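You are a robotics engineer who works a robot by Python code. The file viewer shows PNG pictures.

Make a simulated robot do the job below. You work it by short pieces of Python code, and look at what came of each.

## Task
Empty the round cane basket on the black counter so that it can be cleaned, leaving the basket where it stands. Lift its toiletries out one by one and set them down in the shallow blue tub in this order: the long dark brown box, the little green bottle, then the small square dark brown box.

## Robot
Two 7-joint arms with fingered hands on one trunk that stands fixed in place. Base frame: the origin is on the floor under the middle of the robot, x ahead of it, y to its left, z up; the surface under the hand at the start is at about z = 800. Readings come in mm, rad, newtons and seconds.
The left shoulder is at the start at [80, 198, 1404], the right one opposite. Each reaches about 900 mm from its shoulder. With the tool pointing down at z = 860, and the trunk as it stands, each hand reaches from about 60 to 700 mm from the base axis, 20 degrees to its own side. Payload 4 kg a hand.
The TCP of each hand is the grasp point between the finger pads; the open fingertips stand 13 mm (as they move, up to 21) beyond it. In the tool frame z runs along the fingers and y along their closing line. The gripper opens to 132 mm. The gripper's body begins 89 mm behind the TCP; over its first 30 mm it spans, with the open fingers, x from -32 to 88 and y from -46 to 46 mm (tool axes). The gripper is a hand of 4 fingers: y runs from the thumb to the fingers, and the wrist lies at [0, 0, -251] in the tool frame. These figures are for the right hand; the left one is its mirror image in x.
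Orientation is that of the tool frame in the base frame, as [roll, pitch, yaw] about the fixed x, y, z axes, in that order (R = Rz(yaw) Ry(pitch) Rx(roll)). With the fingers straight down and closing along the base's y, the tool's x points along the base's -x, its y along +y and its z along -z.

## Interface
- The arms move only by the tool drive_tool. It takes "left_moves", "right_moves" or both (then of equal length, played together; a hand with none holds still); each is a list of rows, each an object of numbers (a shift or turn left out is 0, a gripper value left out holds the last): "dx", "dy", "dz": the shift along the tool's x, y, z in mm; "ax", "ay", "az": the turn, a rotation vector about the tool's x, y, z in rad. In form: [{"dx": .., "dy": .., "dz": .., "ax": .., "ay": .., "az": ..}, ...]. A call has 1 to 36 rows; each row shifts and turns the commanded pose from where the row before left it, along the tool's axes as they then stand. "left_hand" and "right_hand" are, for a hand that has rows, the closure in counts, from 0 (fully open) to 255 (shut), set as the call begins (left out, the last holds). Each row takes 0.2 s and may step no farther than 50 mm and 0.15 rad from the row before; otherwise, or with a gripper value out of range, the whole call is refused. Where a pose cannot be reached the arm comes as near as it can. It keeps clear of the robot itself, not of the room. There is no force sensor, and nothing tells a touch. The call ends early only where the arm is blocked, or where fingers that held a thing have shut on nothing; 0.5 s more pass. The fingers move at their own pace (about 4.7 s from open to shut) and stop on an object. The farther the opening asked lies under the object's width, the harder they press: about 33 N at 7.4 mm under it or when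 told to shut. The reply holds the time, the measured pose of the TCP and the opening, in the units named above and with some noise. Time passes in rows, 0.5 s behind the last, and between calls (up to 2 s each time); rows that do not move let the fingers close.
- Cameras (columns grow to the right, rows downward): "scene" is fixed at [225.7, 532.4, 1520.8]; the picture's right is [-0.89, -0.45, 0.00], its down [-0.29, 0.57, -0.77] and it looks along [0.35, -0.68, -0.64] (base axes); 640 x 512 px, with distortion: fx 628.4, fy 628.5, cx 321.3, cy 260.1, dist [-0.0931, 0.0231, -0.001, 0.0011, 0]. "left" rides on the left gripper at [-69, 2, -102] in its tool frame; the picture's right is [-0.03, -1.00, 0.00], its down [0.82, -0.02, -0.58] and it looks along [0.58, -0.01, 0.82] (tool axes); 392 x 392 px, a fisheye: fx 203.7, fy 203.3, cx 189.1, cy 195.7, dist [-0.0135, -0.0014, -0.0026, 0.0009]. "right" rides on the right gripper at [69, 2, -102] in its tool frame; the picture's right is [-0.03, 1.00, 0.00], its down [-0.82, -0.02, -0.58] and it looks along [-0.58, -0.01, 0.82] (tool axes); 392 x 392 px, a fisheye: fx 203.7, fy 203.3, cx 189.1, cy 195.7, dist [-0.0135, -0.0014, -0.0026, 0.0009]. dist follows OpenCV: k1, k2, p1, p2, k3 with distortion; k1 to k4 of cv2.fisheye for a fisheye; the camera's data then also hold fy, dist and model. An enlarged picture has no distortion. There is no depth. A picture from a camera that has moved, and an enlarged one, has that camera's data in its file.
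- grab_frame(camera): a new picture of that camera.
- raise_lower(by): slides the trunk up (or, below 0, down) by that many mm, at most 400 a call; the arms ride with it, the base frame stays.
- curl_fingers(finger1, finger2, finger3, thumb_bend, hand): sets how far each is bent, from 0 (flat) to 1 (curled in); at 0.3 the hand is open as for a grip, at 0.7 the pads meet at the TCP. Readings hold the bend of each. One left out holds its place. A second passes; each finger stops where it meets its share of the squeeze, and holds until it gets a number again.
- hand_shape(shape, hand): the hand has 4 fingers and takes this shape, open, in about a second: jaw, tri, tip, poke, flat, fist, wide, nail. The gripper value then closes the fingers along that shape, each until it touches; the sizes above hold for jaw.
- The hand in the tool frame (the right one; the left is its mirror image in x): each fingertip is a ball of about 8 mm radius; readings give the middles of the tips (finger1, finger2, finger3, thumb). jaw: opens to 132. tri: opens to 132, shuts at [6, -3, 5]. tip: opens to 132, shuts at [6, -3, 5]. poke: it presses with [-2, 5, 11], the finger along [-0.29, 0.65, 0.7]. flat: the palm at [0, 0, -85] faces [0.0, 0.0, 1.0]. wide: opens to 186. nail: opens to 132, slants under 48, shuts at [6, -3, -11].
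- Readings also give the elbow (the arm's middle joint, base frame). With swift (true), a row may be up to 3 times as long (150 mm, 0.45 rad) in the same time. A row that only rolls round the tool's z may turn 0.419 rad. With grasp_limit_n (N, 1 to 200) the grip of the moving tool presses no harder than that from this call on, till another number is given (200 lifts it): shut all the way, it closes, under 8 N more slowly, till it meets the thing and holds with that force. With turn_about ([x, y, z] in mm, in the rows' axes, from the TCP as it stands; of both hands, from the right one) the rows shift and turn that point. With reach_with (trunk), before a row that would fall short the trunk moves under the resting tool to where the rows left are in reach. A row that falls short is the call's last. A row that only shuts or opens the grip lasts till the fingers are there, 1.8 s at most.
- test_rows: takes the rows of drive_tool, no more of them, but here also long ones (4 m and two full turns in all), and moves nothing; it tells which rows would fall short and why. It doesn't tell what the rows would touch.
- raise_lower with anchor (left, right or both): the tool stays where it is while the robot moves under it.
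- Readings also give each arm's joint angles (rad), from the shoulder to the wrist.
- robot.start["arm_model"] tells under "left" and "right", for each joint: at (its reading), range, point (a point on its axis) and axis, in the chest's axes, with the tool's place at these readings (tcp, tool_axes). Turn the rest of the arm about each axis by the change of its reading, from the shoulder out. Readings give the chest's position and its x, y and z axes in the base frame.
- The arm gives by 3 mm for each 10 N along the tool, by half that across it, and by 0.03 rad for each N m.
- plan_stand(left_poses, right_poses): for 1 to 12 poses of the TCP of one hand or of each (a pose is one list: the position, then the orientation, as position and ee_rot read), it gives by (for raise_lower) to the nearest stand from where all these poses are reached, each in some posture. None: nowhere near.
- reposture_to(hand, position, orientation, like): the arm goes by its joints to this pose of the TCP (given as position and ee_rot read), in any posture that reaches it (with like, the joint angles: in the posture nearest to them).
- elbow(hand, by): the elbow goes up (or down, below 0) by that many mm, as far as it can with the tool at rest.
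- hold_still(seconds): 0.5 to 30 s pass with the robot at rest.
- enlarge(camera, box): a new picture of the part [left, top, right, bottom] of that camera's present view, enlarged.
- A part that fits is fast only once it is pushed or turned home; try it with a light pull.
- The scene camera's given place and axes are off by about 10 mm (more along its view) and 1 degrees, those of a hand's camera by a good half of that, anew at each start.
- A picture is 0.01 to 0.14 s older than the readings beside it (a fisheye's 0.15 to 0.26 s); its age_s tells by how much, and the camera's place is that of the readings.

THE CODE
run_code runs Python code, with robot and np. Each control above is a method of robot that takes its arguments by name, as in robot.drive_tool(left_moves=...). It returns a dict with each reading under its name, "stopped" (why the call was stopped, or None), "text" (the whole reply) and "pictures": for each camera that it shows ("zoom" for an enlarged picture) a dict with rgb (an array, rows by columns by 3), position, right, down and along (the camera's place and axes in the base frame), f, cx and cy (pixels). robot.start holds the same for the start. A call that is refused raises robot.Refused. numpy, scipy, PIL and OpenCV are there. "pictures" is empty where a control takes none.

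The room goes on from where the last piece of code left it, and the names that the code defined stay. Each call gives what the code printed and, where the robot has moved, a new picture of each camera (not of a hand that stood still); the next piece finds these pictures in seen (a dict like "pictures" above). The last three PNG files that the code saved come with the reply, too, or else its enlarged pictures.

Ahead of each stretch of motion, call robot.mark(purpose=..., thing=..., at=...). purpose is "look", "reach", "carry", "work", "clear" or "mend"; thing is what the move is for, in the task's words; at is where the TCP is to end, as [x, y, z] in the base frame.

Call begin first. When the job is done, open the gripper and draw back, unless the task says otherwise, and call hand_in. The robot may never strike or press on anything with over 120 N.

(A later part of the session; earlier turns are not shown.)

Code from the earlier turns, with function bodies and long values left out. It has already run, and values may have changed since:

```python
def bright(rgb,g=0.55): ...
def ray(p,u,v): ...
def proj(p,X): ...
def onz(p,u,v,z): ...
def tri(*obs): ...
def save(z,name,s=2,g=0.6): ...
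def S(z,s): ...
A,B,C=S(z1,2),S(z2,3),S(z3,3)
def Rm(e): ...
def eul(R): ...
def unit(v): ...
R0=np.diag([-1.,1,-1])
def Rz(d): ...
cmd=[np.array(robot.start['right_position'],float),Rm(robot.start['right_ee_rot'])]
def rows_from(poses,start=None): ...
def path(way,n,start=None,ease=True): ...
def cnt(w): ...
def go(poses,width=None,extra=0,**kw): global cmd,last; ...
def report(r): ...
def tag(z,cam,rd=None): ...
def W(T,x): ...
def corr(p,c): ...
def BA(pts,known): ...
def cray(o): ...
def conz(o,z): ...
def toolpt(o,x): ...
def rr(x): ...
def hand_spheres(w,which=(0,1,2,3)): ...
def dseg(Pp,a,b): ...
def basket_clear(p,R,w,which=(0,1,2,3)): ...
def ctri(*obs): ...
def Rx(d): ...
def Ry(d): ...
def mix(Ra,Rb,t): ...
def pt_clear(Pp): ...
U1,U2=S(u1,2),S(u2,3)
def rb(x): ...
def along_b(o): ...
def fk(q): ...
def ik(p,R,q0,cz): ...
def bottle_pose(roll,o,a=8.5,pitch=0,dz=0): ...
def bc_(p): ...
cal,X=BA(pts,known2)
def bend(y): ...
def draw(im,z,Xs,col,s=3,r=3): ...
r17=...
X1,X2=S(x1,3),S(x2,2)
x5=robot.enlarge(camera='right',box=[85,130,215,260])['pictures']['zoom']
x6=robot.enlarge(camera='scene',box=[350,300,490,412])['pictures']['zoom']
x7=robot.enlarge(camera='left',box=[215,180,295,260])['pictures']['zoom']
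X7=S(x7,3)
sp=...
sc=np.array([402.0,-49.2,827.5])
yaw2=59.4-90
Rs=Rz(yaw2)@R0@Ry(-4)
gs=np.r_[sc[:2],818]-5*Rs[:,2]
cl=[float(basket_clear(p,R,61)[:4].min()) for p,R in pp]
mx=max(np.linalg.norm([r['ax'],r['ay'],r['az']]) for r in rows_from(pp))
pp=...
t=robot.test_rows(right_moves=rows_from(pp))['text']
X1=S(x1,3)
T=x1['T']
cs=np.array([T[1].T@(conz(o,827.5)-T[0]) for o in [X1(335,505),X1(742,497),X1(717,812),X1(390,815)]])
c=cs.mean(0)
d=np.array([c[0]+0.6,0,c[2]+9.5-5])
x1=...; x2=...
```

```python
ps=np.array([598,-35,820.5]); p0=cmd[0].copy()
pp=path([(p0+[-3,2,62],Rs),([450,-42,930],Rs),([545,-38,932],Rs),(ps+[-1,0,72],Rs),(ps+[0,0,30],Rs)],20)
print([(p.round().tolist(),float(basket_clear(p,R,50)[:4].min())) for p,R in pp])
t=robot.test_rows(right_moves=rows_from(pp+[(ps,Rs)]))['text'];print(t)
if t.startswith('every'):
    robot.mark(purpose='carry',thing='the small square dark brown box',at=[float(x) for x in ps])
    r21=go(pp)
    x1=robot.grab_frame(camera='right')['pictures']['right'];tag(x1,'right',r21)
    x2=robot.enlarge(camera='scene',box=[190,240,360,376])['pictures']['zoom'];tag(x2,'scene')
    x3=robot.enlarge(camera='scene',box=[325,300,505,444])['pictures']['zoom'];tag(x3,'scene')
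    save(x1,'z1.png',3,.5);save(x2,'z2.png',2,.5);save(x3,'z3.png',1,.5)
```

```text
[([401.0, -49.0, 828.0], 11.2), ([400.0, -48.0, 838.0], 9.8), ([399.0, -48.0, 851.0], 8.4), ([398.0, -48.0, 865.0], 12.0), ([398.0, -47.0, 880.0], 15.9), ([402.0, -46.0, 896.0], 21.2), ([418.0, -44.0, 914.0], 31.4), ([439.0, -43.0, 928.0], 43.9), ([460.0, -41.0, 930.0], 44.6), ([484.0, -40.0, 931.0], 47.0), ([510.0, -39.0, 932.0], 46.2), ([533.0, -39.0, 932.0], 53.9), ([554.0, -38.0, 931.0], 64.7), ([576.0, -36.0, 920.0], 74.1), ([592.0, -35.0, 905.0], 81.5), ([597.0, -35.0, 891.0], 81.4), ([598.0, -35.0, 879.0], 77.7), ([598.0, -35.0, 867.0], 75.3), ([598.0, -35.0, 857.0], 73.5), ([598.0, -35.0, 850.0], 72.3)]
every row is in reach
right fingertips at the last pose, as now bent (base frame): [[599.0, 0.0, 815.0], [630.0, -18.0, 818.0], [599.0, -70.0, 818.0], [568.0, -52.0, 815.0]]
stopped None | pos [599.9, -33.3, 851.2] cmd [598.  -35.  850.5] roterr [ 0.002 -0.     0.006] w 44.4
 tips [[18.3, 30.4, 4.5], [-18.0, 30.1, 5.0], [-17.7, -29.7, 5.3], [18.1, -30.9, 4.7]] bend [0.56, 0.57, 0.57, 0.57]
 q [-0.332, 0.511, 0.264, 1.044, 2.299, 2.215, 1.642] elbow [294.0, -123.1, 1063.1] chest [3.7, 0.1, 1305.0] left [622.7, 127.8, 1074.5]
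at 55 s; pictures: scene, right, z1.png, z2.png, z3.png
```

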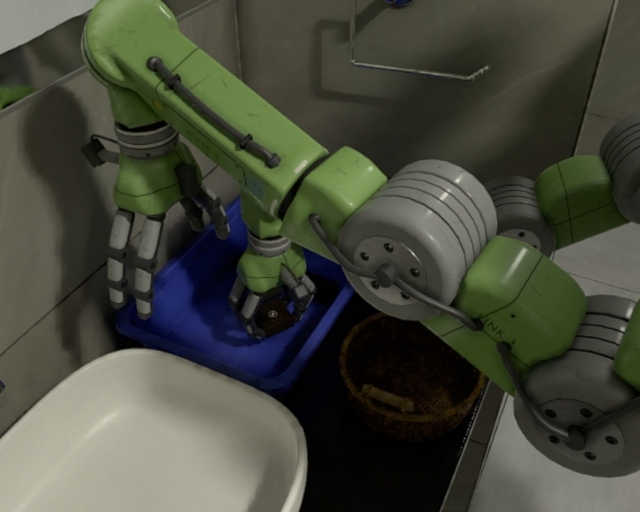

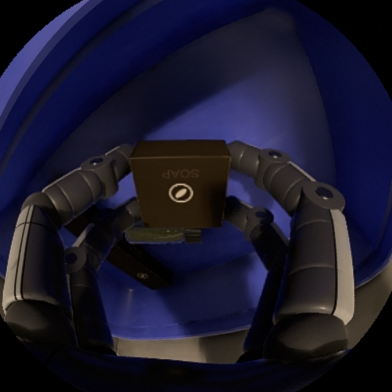

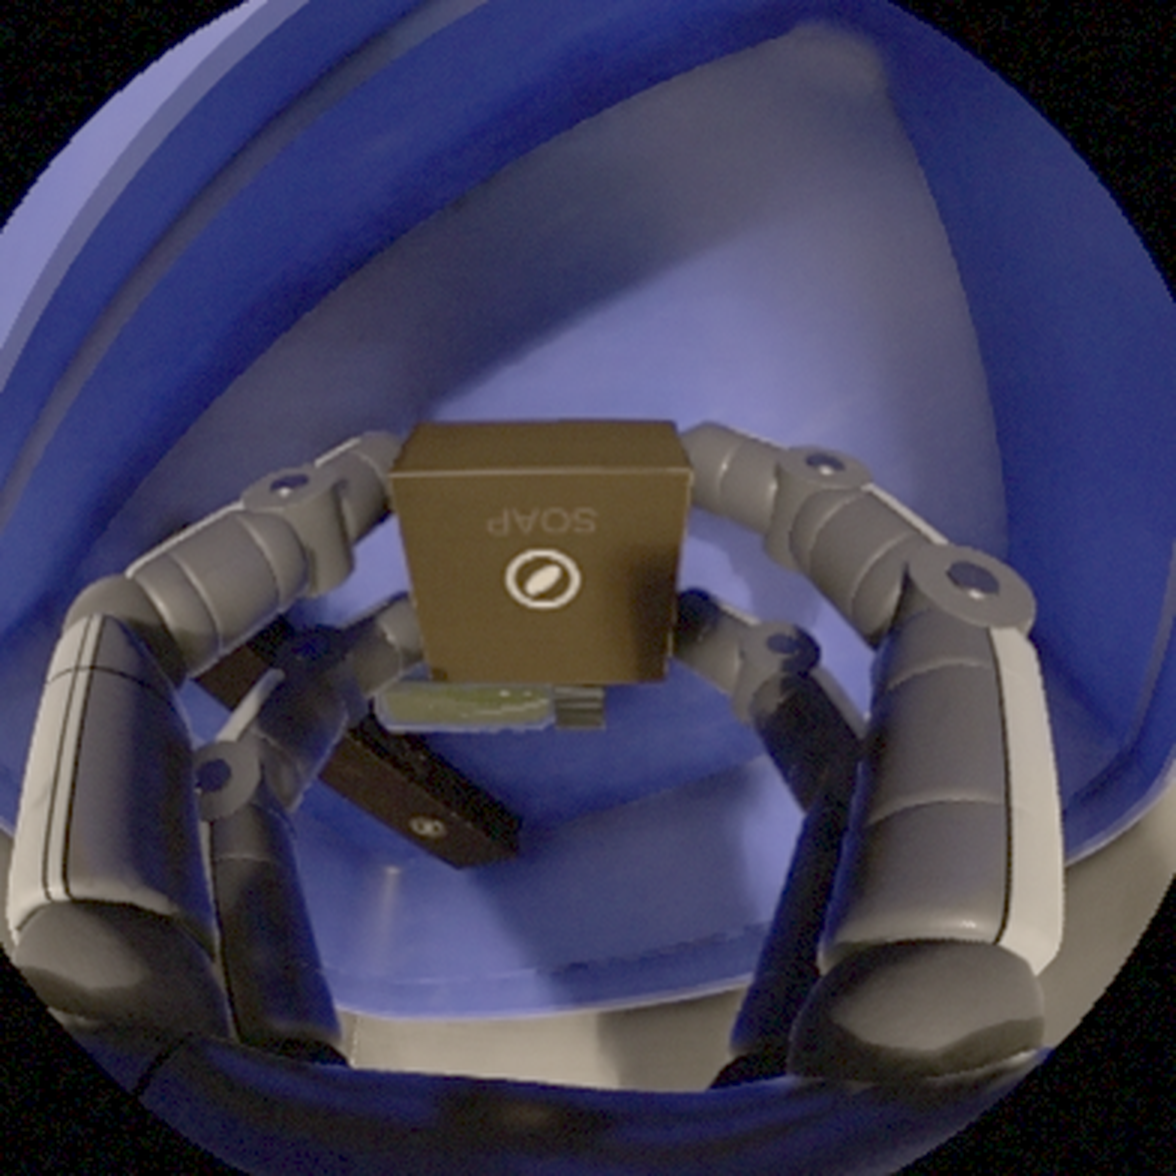

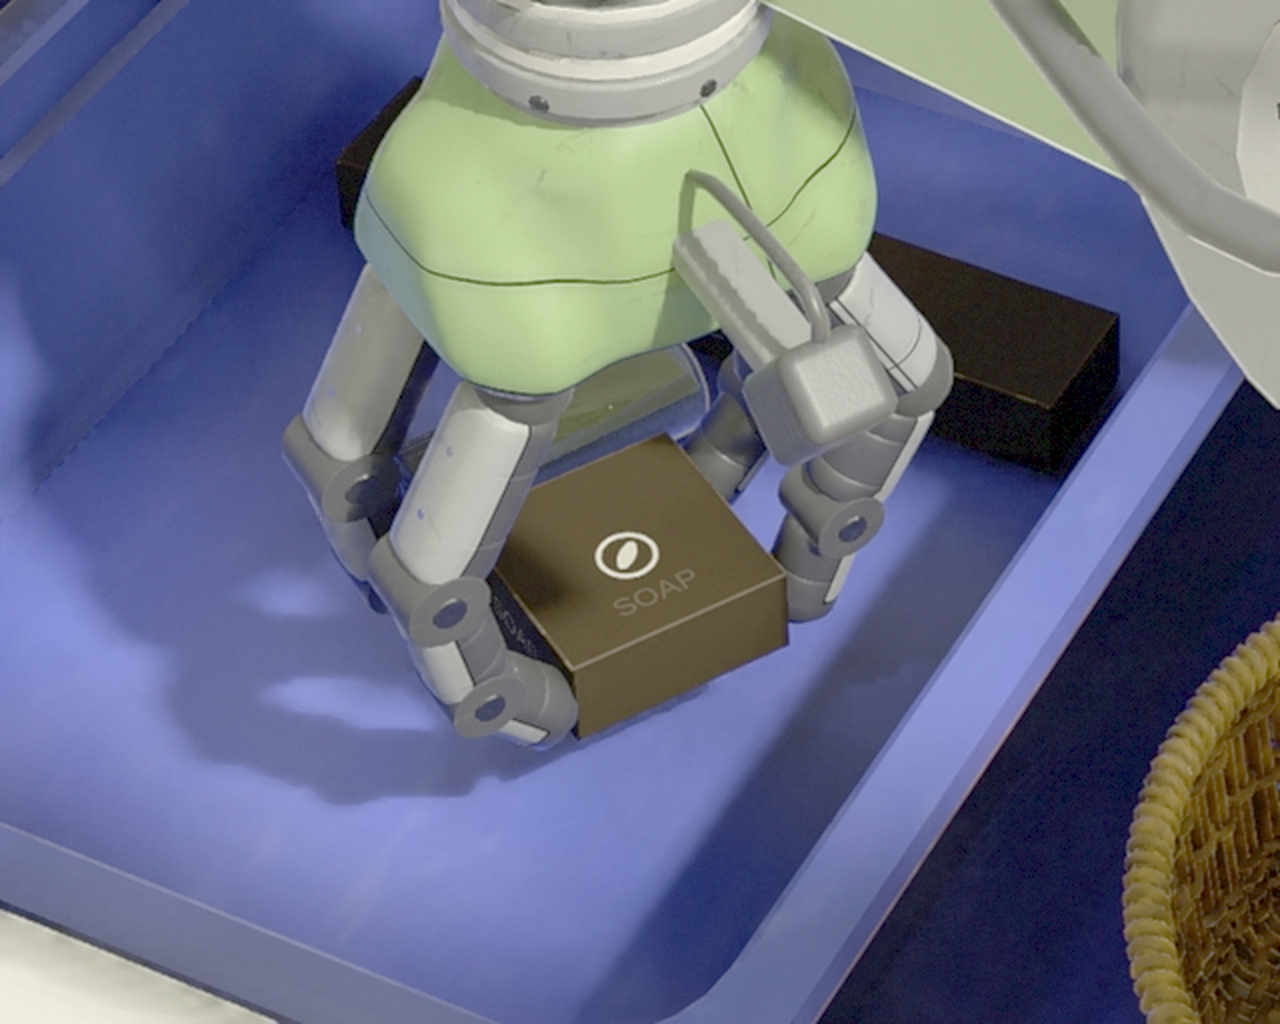

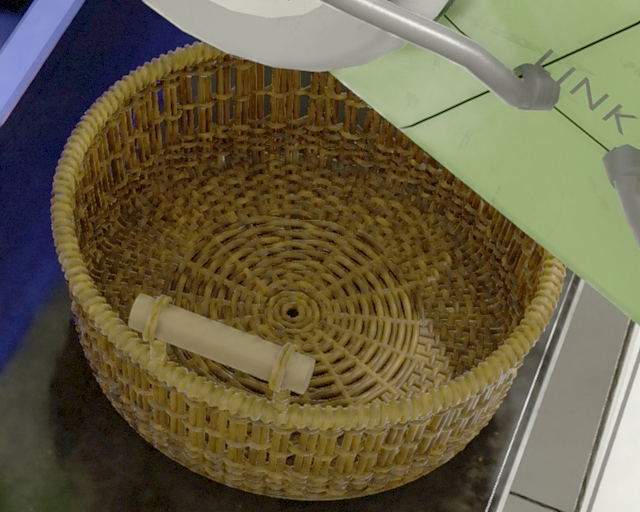

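```python
r22=go(path([(np.array([598,-35,818.5]),Rs)],6))
x2=robot.enlarge(camera='scene',box=[220,280,330,368])['pictures']['zoom'];save(x2,'z2.png',2,.5)
```

```text
stopped None | pos [599.2, -35.4, 820.2] cmd [598.  -35.  818.5] roterr [-0.    -0.     0.004] w 44.6
 tips [[17.5, 30.1, 4.9], [-18.0, 30.1, 5.0], [-17.7, -29.7, 5.3], [18.1, -30.9, 4.7]] bend [0.57, 0.57, 0.57, 0.56]
 q [-0.33, 0.525, 0.195, 1.018, 2.377, 2.086, 1.723] elbow [289.1, -124.6, 1057.5] chest [3.0, 0.4, 1303.3] left [622.3, 127.8, 1074.8]
at 56 s; pictures: scene, right, z2.png
```

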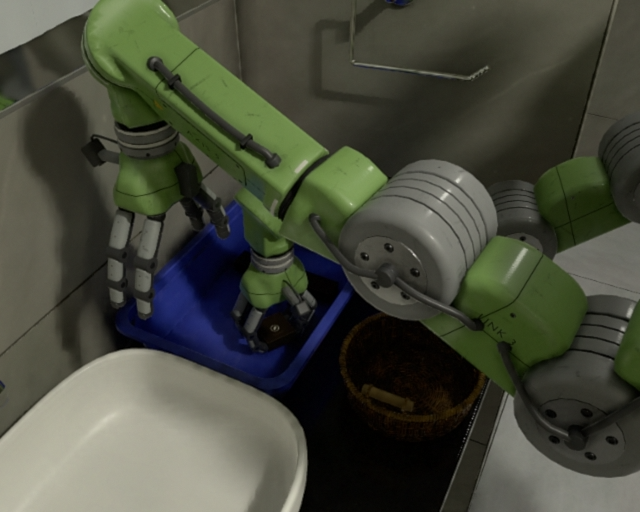

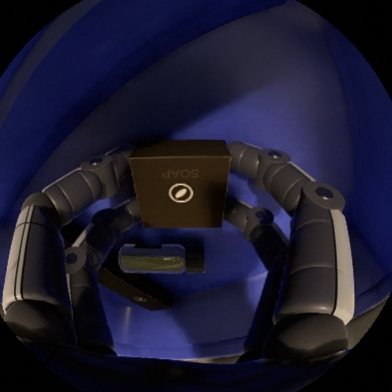

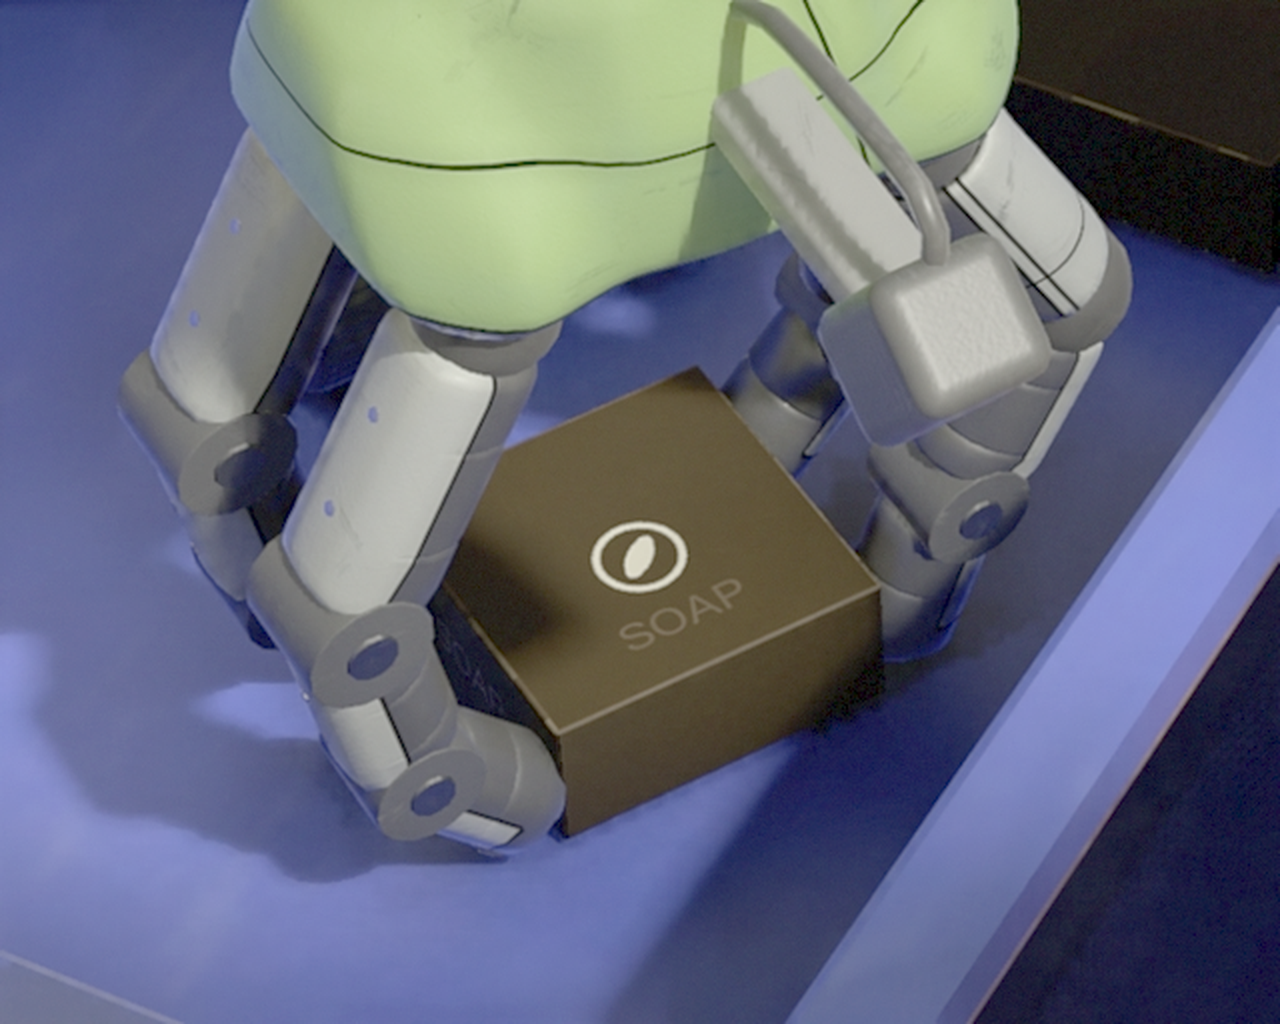

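```python
end=np.array([565,-85,1010.]); p0=cmd[0]+[0,0,2.5]
first=[(cmd[0]+[0,0,k],Rs) for k in (1,2,2.5)]
pp=path([(p0+[0,0,85],Rs),(end,Rs)],11,start=(p0,Rs))
t=robot.test_rows(right_moves=rows_from(first+pp))['text'];print(t)
if t.startswith('every'):
    robot.mark(purpose='clear',thing='the small square dark brown box',at=[float(x) for x in end])
    go(first,width=62)
    r23=go(pp,width=132)
    e1=robot.enlarge(camera='scene',box=[110,190,370,398])['pictures']['zoom'];tag(e1,'scene')
    e2=robot.enlarge(camera='scene',box=[320,280,500,460])['pictures']['zoom'];tag(e2,'scene')
    e3=robot.enlarge(camera='left',box=[205,175,300,270])['pictures']['zoom']
    save(e1,'z1.png',2,.55);save(e2,'z2.png',2,.55);save(e3,'z3.png',2,.55)
```

```text
every row is in reach
right fingertips at the last pose, as now bent (base frame): [[565.0, -50.0, 1005.0], [596.0, -69.0, 1007.0], [566.0, -120.0, 1007.0], [535.0, -102.0, 1005.0]]
stopped None | pos [597.9, -35.9, 821.6] cmd [598. -35. 821.] roterr [ 0.002 -0.     0.004] w 60.6
 tips [[17.9, 38.0, 5.0], [-18.2, 37.6, 5.0], [-17.9, -37.3, 5.2], [17.6, -37.9, 5.4]] bend [0.52, 0.52, 0.52, 0.52]
 q [-0.33, 0.524, 0.201, 1.019, 2.372, 2.094, 1.717] elbow [294.3, -124.3, 1055.2] chest [3.4, 0.4, 1303.2] left [622.7, 127.8, 1074.6]
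stopped None | pos [563.2, -85.5, 1010.0] cmd [ 565.  -85. 1010.] roterr [ 0.002 -0.     0.004] w 132.0
 tips [[17.7, 74.5, 5.0], [-17.6, 74.5, 5.6], [-17.9, -73.3, 5.7], [18.1, -74.3, 6.1]] bend [0.3, 0.3, 0.3, 0.3]
 q [-0.255, 0.175, 1.162, 0.78, 1.766, 2.883, 1.018] elbow [272.5, -147.2, 1134.3] chest [4.5, -0.6, 1304.0] left [623.7, 127.5, 1074.7]
at 60 s; pictures: scene, right, z1.png, z2.png, z3.png
```

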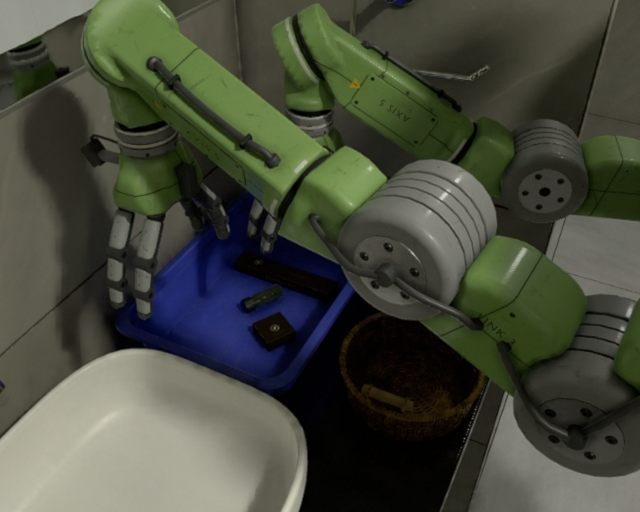

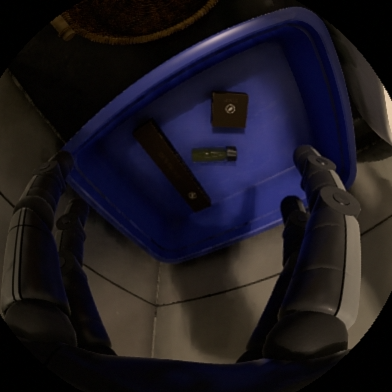

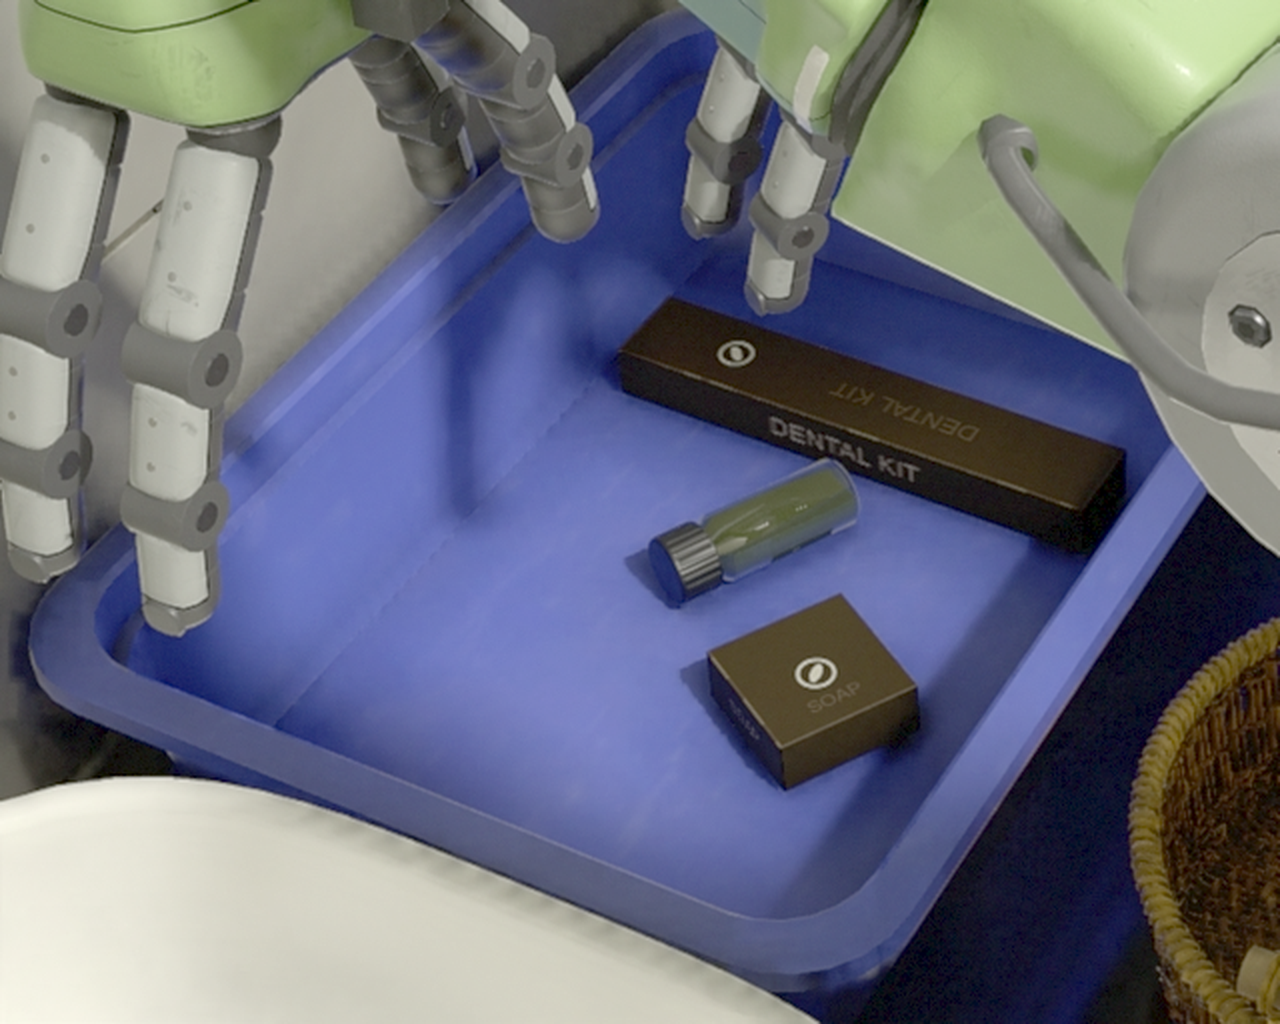

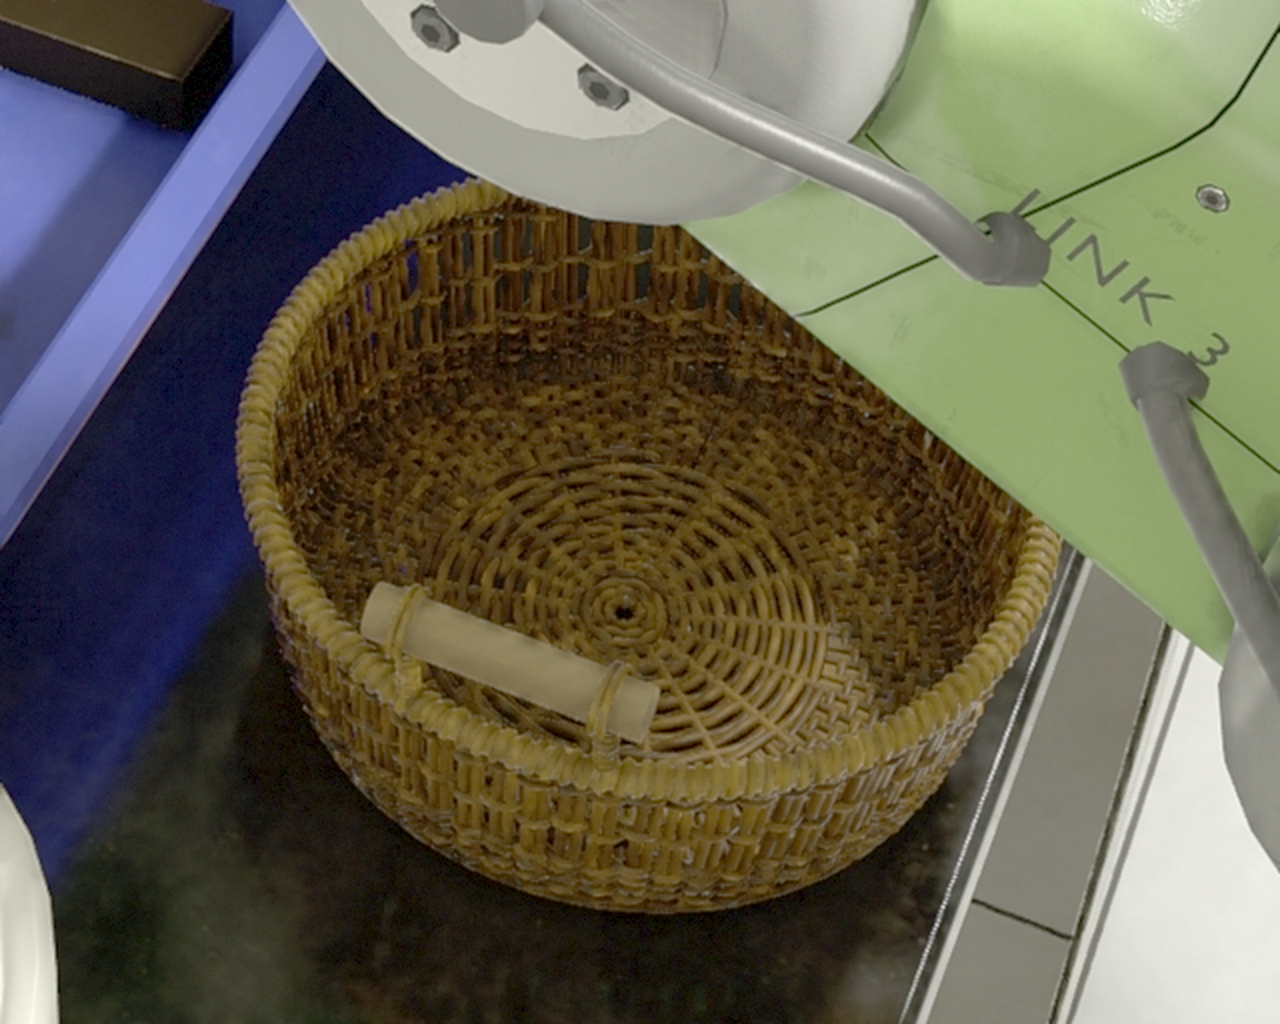

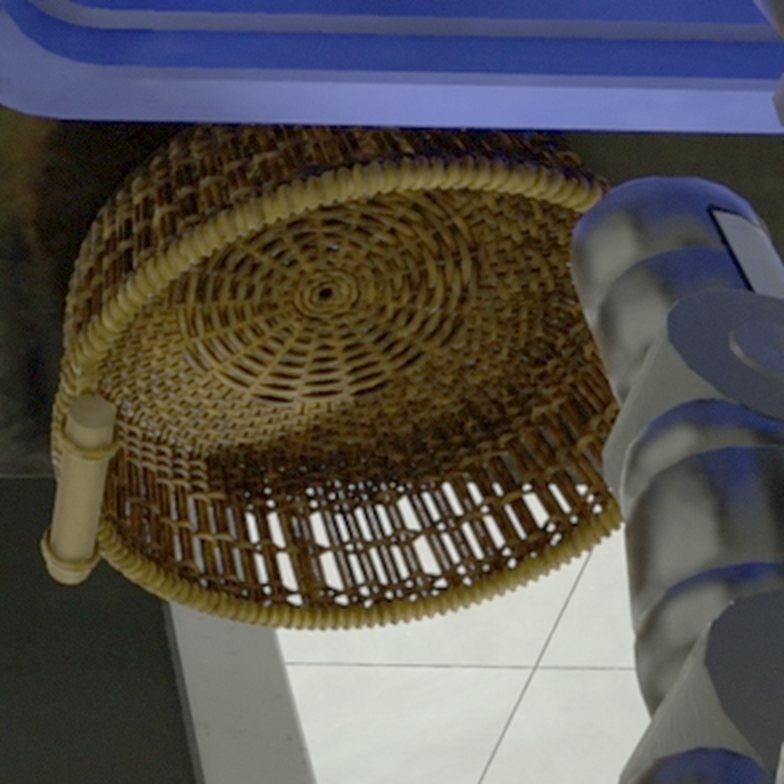

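Request:
hand_in()

```text
Handed in.
```

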